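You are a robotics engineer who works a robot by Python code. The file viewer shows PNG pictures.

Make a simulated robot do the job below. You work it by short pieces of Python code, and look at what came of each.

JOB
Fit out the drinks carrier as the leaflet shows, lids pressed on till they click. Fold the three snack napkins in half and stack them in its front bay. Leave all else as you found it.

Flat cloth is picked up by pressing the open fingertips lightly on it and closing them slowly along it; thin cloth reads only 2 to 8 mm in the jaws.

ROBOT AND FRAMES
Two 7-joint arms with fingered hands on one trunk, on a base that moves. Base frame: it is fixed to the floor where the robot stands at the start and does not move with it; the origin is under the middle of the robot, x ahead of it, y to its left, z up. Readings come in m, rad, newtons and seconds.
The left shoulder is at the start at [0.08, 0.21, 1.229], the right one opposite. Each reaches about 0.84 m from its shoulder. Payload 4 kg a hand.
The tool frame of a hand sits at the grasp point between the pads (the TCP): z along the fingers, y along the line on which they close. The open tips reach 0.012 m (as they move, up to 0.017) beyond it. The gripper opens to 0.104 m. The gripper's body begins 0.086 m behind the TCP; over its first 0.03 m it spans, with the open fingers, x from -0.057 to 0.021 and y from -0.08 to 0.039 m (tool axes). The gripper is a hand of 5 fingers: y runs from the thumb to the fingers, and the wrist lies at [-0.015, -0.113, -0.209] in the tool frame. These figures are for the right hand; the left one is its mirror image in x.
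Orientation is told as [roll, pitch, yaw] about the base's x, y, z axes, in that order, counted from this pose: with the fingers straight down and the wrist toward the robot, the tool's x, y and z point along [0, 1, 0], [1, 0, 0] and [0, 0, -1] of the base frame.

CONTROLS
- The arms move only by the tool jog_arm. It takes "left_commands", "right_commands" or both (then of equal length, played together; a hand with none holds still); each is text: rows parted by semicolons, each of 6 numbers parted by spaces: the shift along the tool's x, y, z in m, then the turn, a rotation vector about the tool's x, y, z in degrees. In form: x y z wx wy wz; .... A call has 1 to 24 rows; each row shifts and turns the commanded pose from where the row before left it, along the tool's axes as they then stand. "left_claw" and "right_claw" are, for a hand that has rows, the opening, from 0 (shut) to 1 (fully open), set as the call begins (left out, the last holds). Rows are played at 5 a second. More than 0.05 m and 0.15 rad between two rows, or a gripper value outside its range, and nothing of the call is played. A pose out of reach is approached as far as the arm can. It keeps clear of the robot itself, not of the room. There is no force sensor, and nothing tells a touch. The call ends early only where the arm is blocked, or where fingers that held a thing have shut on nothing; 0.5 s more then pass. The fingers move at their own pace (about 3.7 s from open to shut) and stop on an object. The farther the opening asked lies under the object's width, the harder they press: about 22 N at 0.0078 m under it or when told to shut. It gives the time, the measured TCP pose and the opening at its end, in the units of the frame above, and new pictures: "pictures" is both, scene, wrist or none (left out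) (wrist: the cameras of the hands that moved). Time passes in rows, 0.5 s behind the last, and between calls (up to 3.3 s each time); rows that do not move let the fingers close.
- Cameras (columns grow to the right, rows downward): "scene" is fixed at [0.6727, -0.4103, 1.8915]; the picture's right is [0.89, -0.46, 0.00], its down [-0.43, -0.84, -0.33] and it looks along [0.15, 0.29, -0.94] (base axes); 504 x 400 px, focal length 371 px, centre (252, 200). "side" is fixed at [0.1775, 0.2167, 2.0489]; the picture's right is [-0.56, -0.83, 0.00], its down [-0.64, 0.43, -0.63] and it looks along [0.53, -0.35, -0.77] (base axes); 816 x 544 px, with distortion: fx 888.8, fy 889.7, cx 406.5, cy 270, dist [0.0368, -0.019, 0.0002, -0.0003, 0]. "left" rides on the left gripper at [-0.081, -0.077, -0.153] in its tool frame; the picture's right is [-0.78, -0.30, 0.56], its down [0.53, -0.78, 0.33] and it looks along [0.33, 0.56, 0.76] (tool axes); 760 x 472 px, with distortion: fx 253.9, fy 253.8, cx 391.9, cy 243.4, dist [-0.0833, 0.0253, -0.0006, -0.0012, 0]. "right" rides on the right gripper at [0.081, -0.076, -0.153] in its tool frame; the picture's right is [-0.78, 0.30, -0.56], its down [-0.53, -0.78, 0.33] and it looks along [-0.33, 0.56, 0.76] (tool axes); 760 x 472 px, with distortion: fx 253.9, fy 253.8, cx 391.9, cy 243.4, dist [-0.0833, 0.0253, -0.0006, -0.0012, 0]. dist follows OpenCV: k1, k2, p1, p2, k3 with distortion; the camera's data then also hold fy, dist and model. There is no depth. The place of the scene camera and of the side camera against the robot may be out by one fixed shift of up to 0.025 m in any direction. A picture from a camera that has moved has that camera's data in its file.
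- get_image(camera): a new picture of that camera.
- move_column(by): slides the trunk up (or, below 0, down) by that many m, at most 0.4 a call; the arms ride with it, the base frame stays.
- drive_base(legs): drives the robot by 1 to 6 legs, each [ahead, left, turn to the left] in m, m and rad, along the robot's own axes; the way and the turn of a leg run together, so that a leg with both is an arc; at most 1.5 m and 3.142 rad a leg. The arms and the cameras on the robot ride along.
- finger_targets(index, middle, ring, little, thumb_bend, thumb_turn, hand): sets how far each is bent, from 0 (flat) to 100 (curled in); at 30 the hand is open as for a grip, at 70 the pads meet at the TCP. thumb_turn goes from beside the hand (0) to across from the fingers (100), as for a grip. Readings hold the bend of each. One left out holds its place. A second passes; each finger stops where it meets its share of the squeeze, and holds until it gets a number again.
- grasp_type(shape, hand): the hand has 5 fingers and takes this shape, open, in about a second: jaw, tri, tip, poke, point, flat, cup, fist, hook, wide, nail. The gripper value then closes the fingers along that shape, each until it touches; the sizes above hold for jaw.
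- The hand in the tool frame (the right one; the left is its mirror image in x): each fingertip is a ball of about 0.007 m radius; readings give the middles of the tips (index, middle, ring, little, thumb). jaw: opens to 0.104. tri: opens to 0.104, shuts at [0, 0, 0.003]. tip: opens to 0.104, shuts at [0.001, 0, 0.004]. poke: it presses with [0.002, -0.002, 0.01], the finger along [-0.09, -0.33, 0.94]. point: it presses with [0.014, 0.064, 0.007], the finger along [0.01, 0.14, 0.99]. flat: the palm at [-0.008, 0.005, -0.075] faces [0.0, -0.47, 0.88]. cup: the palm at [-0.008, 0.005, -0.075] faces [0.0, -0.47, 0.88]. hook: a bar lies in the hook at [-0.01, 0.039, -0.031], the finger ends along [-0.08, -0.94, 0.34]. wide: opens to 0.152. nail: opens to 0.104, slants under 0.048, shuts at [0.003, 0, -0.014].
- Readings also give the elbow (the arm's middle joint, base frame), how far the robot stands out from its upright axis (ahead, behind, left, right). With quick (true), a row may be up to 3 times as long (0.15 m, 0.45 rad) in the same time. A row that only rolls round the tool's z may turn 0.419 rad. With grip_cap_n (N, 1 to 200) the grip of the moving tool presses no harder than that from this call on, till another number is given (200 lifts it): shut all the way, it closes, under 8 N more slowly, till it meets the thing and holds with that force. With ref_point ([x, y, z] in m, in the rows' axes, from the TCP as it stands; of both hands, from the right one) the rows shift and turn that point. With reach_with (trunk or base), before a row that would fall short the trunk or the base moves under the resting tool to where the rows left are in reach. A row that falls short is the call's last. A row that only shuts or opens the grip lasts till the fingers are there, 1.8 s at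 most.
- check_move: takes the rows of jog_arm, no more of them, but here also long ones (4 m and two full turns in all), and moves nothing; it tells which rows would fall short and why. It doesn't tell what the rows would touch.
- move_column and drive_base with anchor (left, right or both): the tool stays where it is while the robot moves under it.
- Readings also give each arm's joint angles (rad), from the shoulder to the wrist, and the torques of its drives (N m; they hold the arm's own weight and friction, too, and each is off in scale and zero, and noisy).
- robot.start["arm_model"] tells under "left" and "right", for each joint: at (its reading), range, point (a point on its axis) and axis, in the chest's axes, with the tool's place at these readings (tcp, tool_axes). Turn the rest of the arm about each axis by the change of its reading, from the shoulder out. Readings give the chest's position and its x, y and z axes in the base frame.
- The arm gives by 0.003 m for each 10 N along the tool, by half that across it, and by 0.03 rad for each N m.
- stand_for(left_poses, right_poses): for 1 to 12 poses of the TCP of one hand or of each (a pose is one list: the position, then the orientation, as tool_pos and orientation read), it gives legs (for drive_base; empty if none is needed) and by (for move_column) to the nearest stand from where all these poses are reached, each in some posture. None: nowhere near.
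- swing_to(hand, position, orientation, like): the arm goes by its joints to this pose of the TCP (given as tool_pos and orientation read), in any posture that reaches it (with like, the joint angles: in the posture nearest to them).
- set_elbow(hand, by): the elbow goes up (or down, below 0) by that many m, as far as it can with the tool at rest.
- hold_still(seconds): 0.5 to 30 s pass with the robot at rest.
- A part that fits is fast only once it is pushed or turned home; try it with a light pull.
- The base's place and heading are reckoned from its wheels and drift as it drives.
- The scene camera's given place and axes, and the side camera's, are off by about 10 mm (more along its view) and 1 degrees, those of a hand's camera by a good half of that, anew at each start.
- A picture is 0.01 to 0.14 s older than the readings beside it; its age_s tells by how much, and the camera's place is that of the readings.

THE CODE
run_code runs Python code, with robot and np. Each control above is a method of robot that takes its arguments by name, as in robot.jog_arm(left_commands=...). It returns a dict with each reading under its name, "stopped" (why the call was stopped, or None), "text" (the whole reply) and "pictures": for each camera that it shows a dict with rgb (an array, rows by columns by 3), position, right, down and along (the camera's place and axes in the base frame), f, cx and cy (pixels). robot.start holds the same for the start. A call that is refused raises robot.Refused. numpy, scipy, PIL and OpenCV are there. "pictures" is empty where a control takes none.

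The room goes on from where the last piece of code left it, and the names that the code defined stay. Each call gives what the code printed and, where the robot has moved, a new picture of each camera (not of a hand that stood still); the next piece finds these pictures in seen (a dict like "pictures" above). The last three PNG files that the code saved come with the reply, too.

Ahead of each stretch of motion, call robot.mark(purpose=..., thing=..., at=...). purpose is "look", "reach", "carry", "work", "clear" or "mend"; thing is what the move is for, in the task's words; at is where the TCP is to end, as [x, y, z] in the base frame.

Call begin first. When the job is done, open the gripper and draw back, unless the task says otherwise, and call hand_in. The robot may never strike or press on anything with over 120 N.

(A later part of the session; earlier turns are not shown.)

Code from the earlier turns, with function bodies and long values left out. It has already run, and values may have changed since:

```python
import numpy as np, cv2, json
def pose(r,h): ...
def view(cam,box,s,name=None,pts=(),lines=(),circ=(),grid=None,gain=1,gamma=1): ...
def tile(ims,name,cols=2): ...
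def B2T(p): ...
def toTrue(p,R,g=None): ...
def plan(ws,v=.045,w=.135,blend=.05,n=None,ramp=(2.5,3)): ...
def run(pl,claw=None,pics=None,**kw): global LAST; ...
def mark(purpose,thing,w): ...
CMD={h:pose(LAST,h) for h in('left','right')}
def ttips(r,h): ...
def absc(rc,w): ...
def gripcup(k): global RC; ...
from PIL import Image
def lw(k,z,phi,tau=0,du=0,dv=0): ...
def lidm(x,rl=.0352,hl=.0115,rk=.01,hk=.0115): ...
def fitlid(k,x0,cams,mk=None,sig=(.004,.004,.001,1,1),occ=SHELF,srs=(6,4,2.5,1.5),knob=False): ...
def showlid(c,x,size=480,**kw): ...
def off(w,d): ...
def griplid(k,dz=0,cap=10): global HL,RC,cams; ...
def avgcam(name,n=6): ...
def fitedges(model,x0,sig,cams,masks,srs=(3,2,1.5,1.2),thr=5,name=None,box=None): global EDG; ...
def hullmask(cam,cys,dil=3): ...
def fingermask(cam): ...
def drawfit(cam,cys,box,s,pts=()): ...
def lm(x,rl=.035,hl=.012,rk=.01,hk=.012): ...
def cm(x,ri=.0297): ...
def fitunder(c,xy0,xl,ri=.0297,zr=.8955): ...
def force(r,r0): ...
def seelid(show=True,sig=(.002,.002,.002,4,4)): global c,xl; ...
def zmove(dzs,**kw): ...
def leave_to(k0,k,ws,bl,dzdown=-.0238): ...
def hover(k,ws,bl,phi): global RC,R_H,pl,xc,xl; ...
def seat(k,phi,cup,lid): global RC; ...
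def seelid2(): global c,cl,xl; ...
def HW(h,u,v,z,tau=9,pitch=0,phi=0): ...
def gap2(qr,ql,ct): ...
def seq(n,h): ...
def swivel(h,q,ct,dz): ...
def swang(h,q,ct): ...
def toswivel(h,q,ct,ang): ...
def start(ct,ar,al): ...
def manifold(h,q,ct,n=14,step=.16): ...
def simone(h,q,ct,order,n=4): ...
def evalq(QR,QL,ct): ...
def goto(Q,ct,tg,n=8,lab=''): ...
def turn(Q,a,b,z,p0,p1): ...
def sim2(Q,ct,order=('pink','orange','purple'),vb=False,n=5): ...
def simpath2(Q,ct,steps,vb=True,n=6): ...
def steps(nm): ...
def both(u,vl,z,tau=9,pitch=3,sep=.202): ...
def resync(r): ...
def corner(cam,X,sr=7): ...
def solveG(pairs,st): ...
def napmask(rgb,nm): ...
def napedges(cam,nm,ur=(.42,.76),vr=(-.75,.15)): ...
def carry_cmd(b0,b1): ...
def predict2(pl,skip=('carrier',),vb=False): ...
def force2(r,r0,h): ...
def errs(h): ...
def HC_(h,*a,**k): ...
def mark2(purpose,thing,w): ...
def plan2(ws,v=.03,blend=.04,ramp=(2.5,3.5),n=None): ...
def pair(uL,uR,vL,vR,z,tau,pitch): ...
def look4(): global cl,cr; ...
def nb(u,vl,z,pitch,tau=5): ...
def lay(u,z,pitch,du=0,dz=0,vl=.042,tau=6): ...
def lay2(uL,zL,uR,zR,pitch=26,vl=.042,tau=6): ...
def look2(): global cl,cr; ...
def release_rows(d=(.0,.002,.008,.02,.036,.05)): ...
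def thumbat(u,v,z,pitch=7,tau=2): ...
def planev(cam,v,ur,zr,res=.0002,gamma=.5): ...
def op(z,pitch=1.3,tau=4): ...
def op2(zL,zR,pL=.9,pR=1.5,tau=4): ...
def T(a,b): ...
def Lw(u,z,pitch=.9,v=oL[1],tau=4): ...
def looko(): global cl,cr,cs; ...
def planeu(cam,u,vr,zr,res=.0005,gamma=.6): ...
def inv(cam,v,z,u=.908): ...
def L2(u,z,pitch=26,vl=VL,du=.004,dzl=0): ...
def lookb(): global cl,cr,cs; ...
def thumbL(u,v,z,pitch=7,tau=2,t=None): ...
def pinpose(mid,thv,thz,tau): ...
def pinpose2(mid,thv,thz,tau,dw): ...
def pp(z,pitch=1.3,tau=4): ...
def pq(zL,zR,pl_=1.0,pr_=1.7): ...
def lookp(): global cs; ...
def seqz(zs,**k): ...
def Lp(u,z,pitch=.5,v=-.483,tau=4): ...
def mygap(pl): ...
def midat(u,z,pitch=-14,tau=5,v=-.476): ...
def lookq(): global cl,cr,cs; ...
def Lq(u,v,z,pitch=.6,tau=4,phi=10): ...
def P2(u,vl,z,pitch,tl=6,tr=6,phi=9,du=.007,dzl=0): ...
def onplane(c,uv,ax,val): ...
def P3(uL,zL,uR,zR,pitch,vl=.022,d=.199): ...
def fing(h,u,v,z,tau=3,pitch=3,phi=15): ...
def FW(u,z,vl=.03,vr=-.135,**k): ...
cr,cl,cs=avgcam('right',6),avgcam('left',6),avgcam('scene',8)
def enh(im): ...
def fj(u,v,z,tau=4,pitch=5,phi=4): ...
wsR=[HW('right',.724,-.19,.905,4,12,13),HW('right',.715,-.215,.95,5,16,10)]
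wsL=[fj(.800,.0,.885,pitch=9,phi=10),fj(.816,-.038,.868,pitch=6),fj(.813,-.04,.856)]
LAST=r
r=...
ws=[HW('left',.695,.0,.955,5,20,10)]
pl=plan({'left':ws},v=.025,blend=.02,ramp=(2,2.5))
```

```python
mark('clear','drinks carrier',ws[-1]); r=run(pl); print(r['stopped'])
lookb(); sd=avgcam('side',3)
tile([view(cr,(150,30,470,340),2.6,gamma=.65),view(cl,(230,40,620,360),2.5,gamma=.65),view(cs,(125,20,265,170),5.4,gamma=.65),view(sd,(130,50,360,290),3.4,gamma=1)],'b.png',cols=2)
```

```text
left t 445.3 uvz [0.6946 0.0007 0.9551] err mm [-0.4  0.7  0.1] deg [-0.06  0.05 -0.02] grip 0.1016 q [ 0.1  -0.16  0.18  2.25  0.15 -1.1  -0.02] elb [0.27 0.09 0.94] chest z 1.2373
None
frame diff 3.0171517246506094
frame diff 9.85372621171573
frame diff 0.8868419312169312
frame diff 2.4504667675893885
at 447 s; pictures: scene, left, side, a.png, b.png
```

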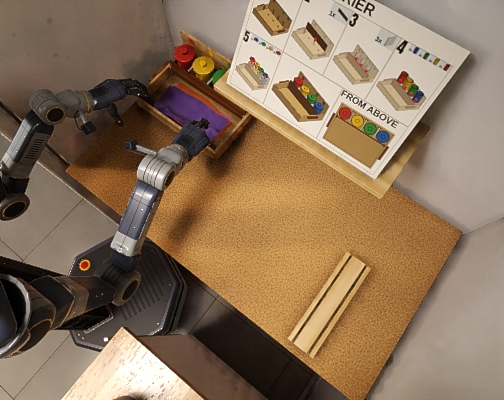

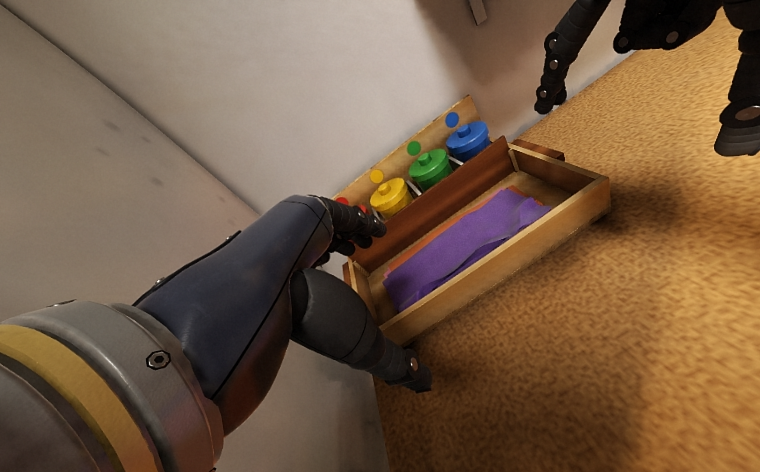

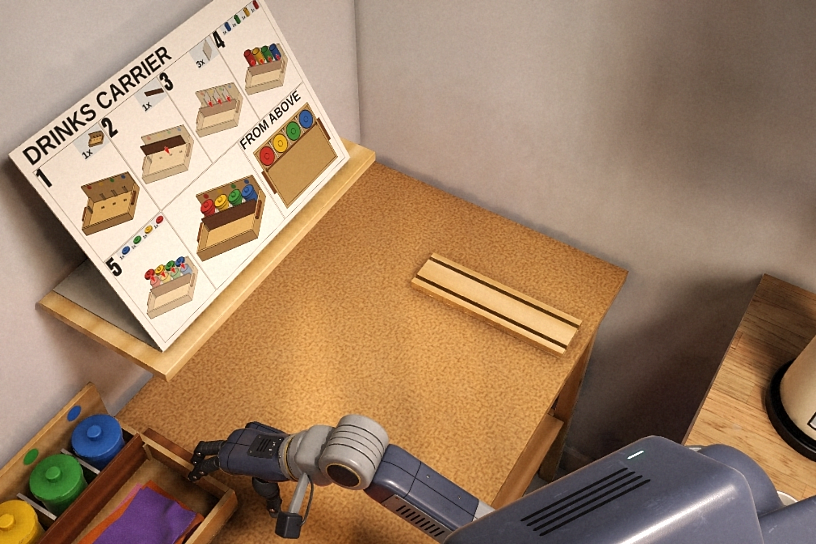

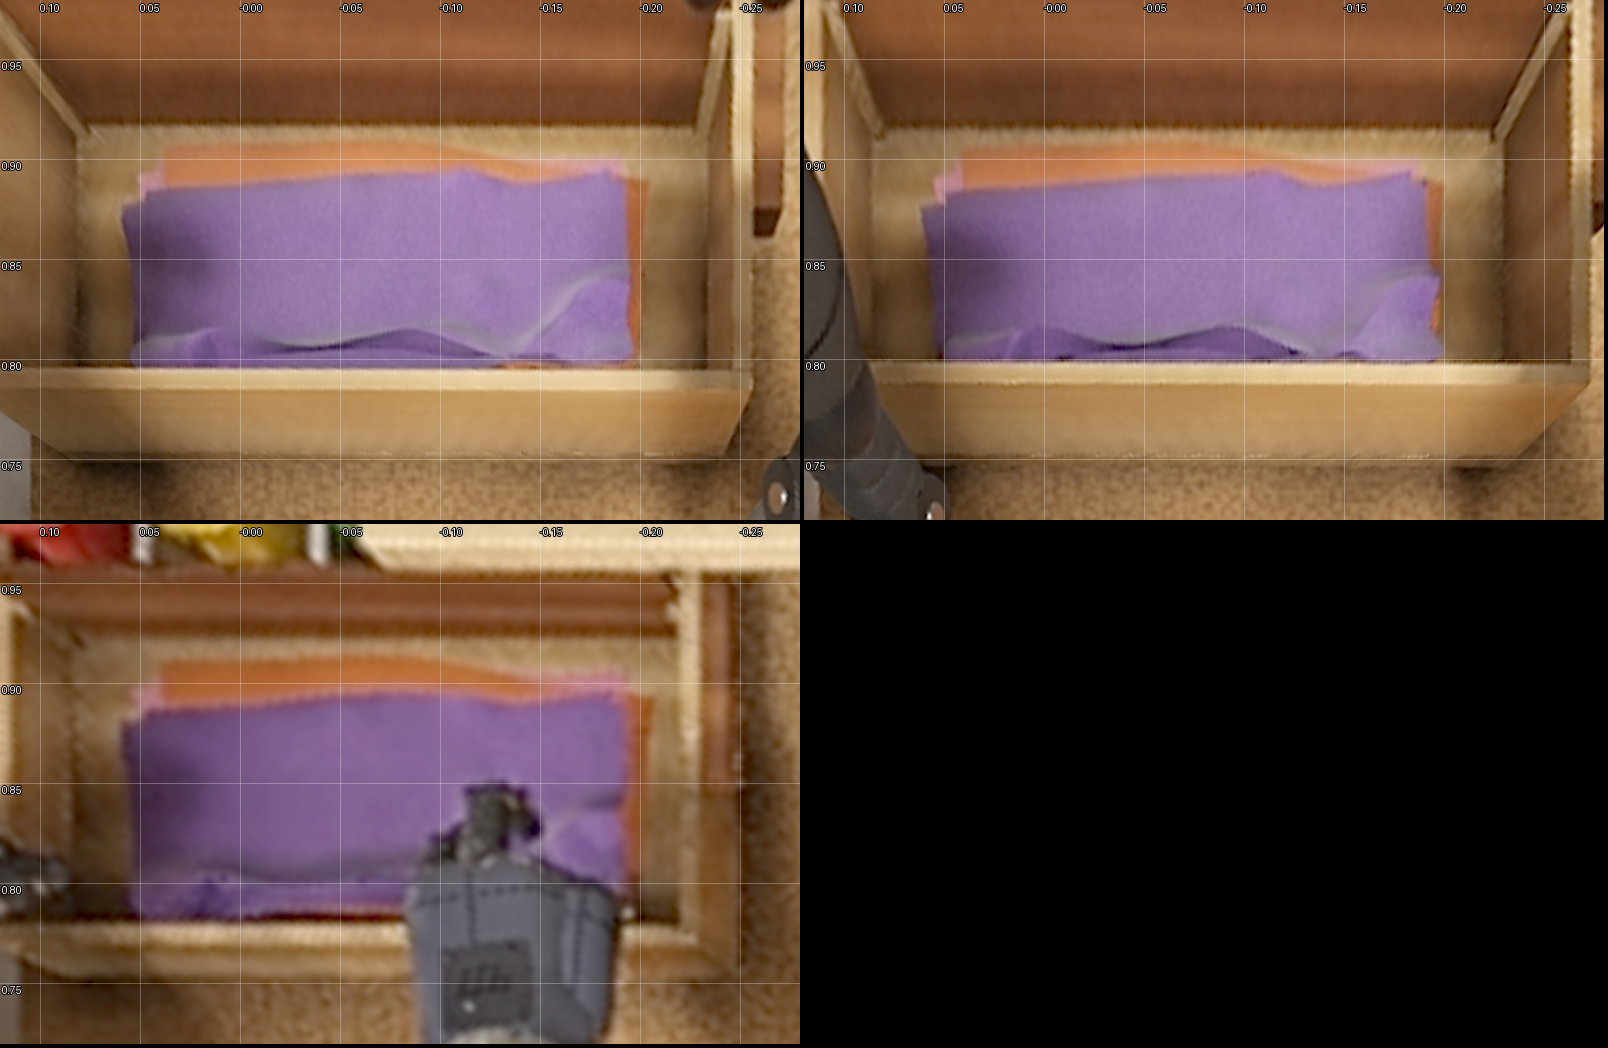

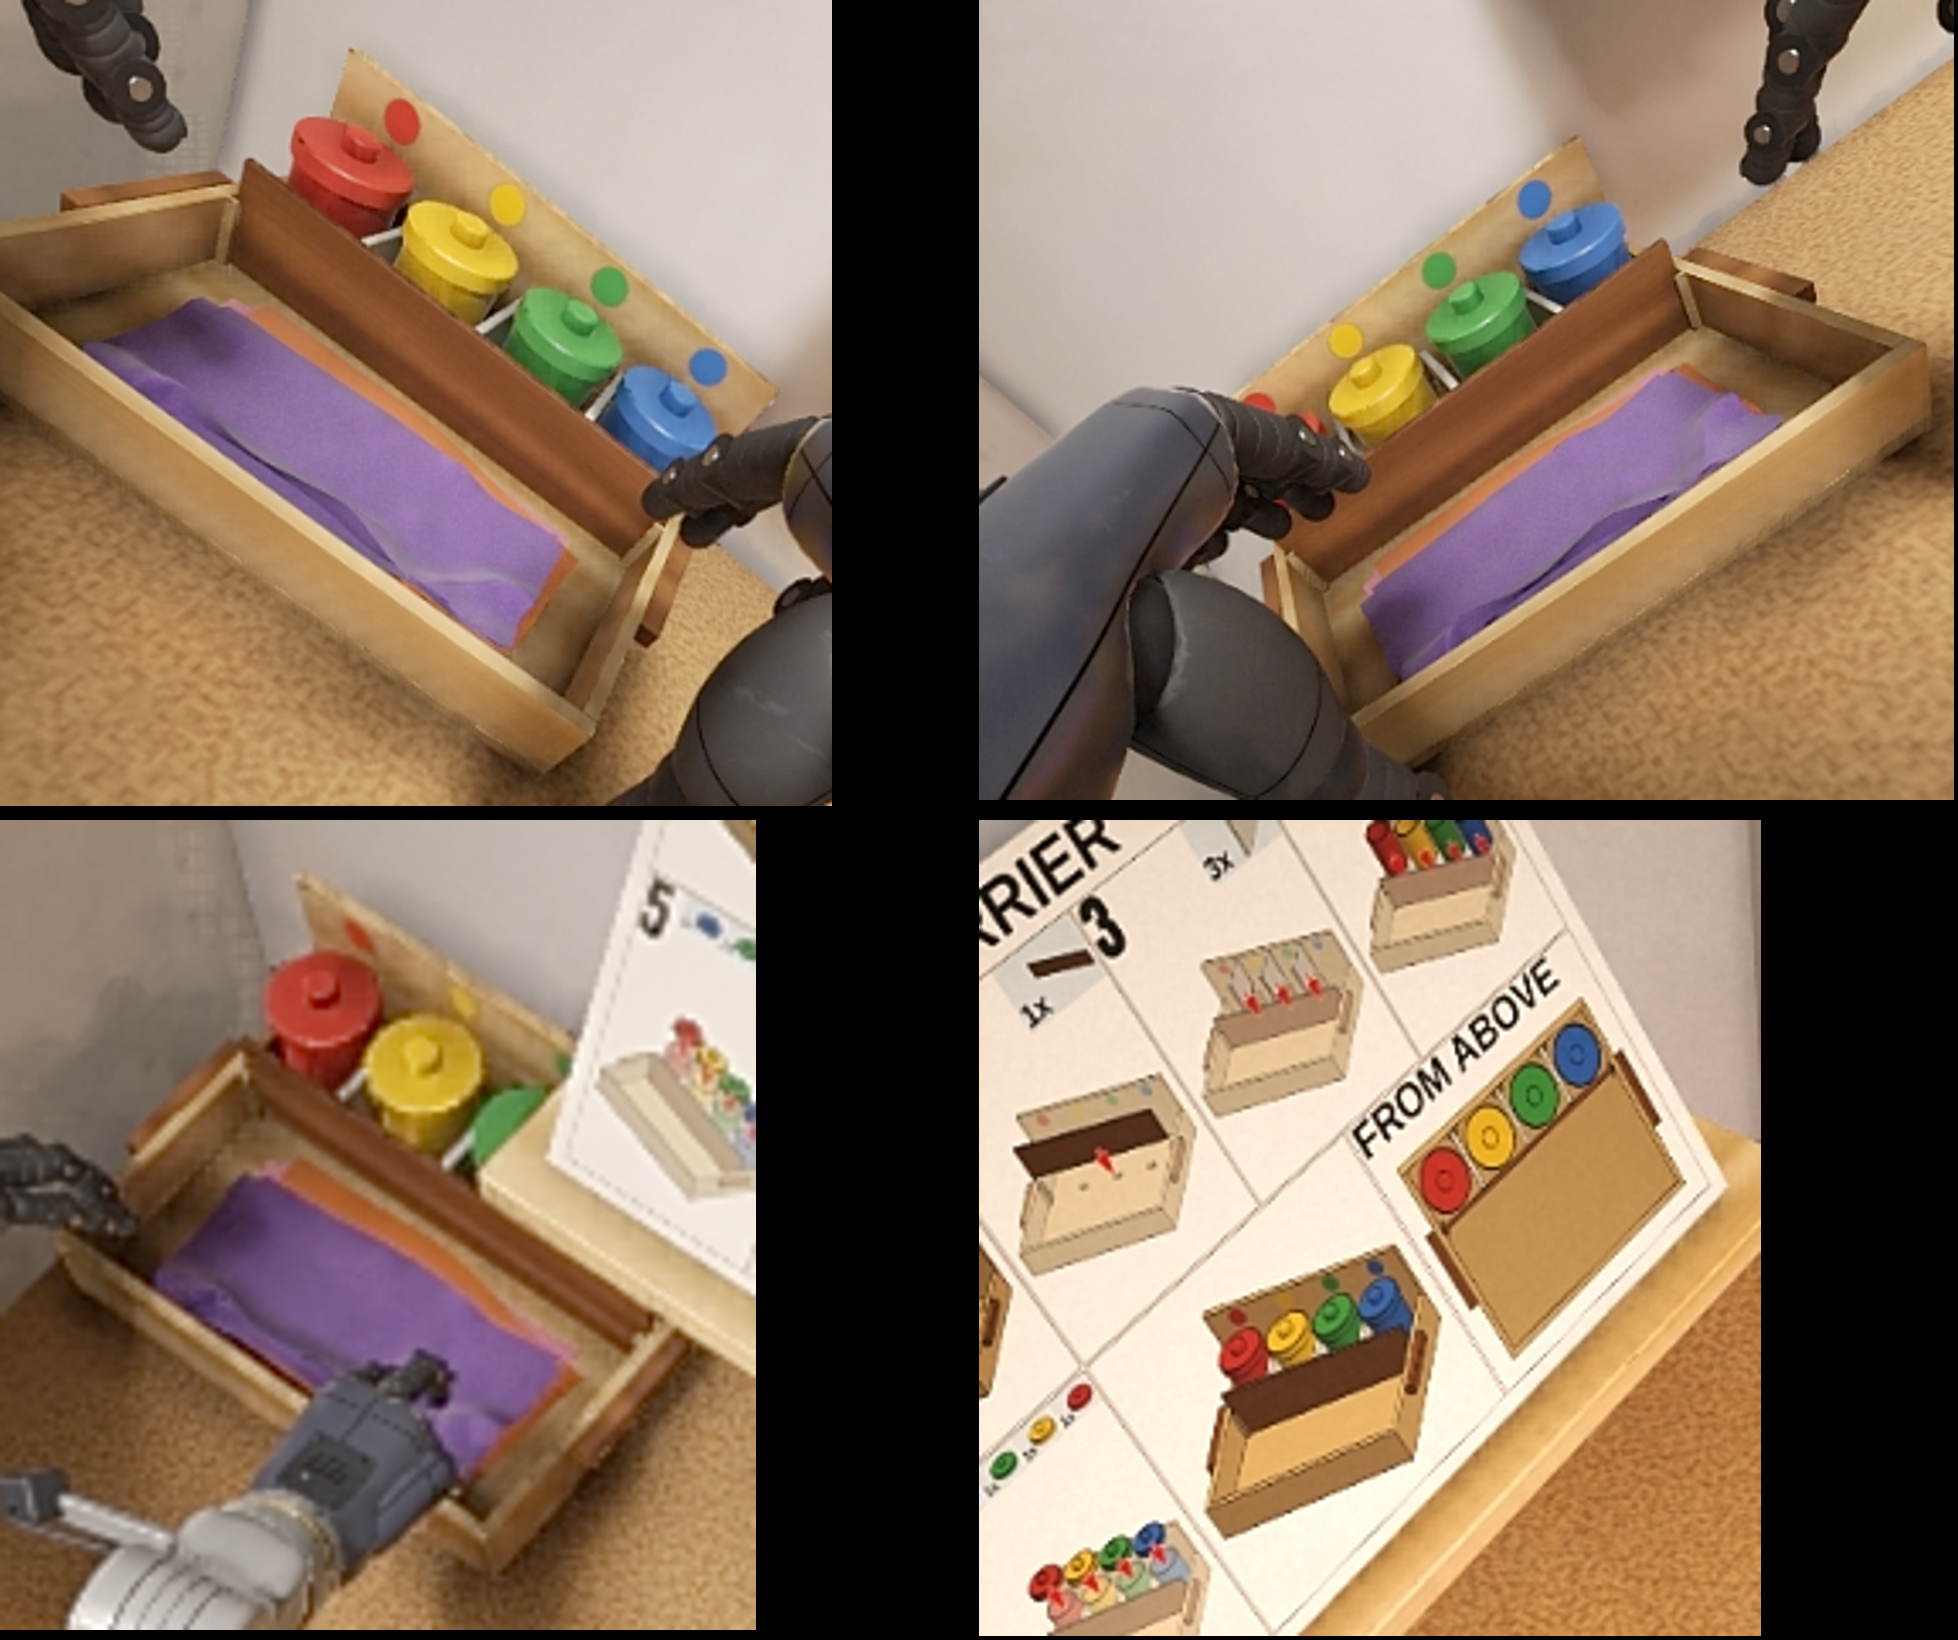

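```python
s0=robot.start['pictures']
ims=[Image.fromarray(s0['scene']['rgb']).resize((882,700),Image.BICUBIC),Image.fromarray(cs.rgb.astype('u1')).resize((882,700),Image.BICUBIC),Image.fromarray(s0['side']['rgb']),Image.fromarray(sd.rgb.astype('u1'))]
tile(ims,'c.png',cols=2)
for h in('left','right'): print(h,np.round(B2T(ttips(LAST,h)),3))
```

```text
left [[ 0.75  -0.013  0.972]
 [ 0.753  0.004  0.971]
 [ 0.755  0.02   0.973]
 [ 0.747  0.038  0.985]
 [ 0.64   0.008  0.933]]
right [[ 0.77  -0.197  0.964]
 [ 0.774 -0.215  0.961]
 [ 0.698 -0.248  0.998]
 [ 0.698 -0.261  1.002]
 [ 0.658 -0.224  0.932]]
at 447 s; pictures: c.png
```

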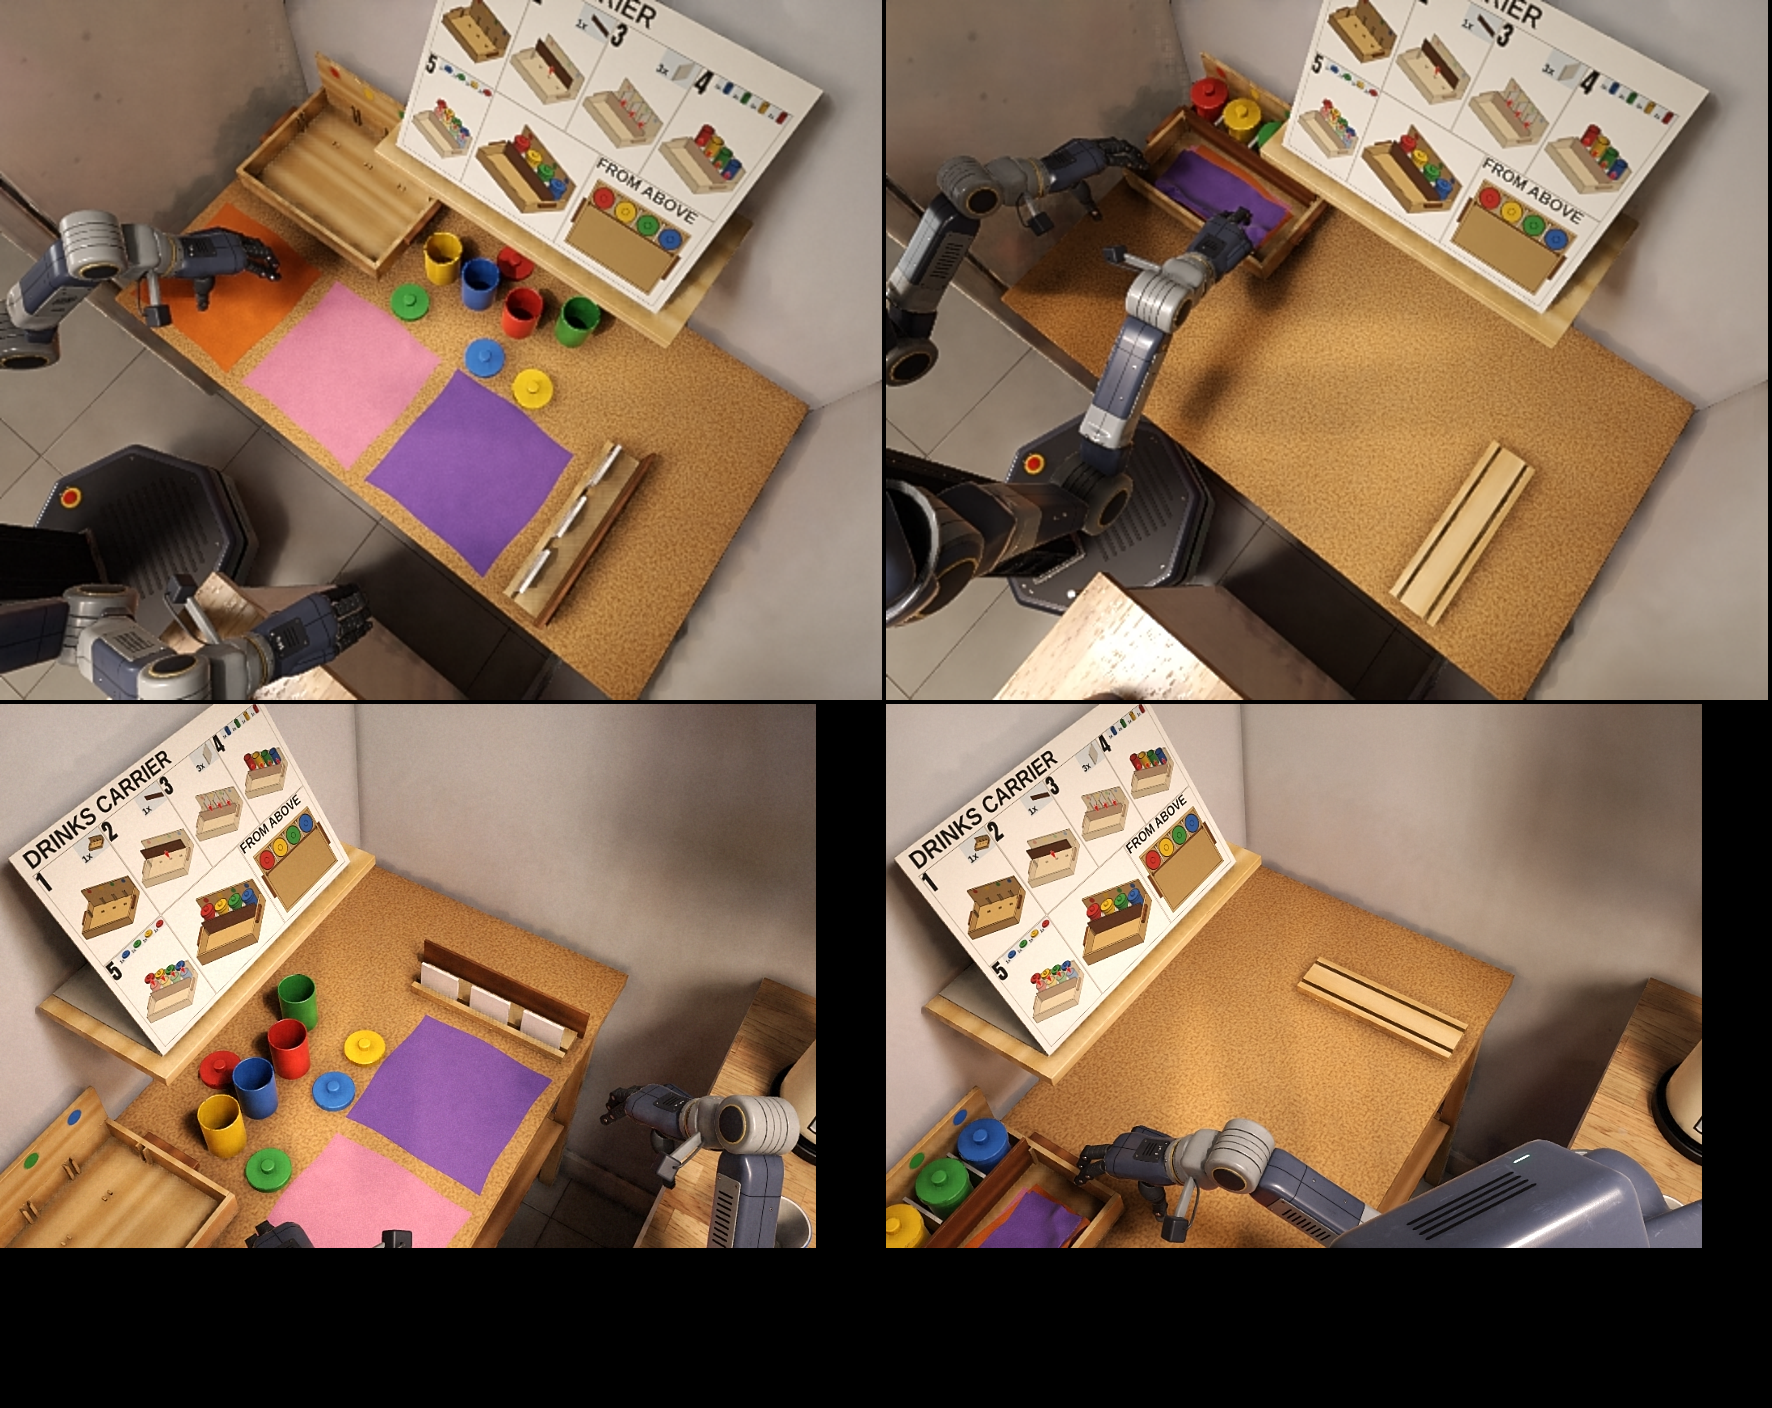

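Request:
hand_in()

```text
Handed in.
```

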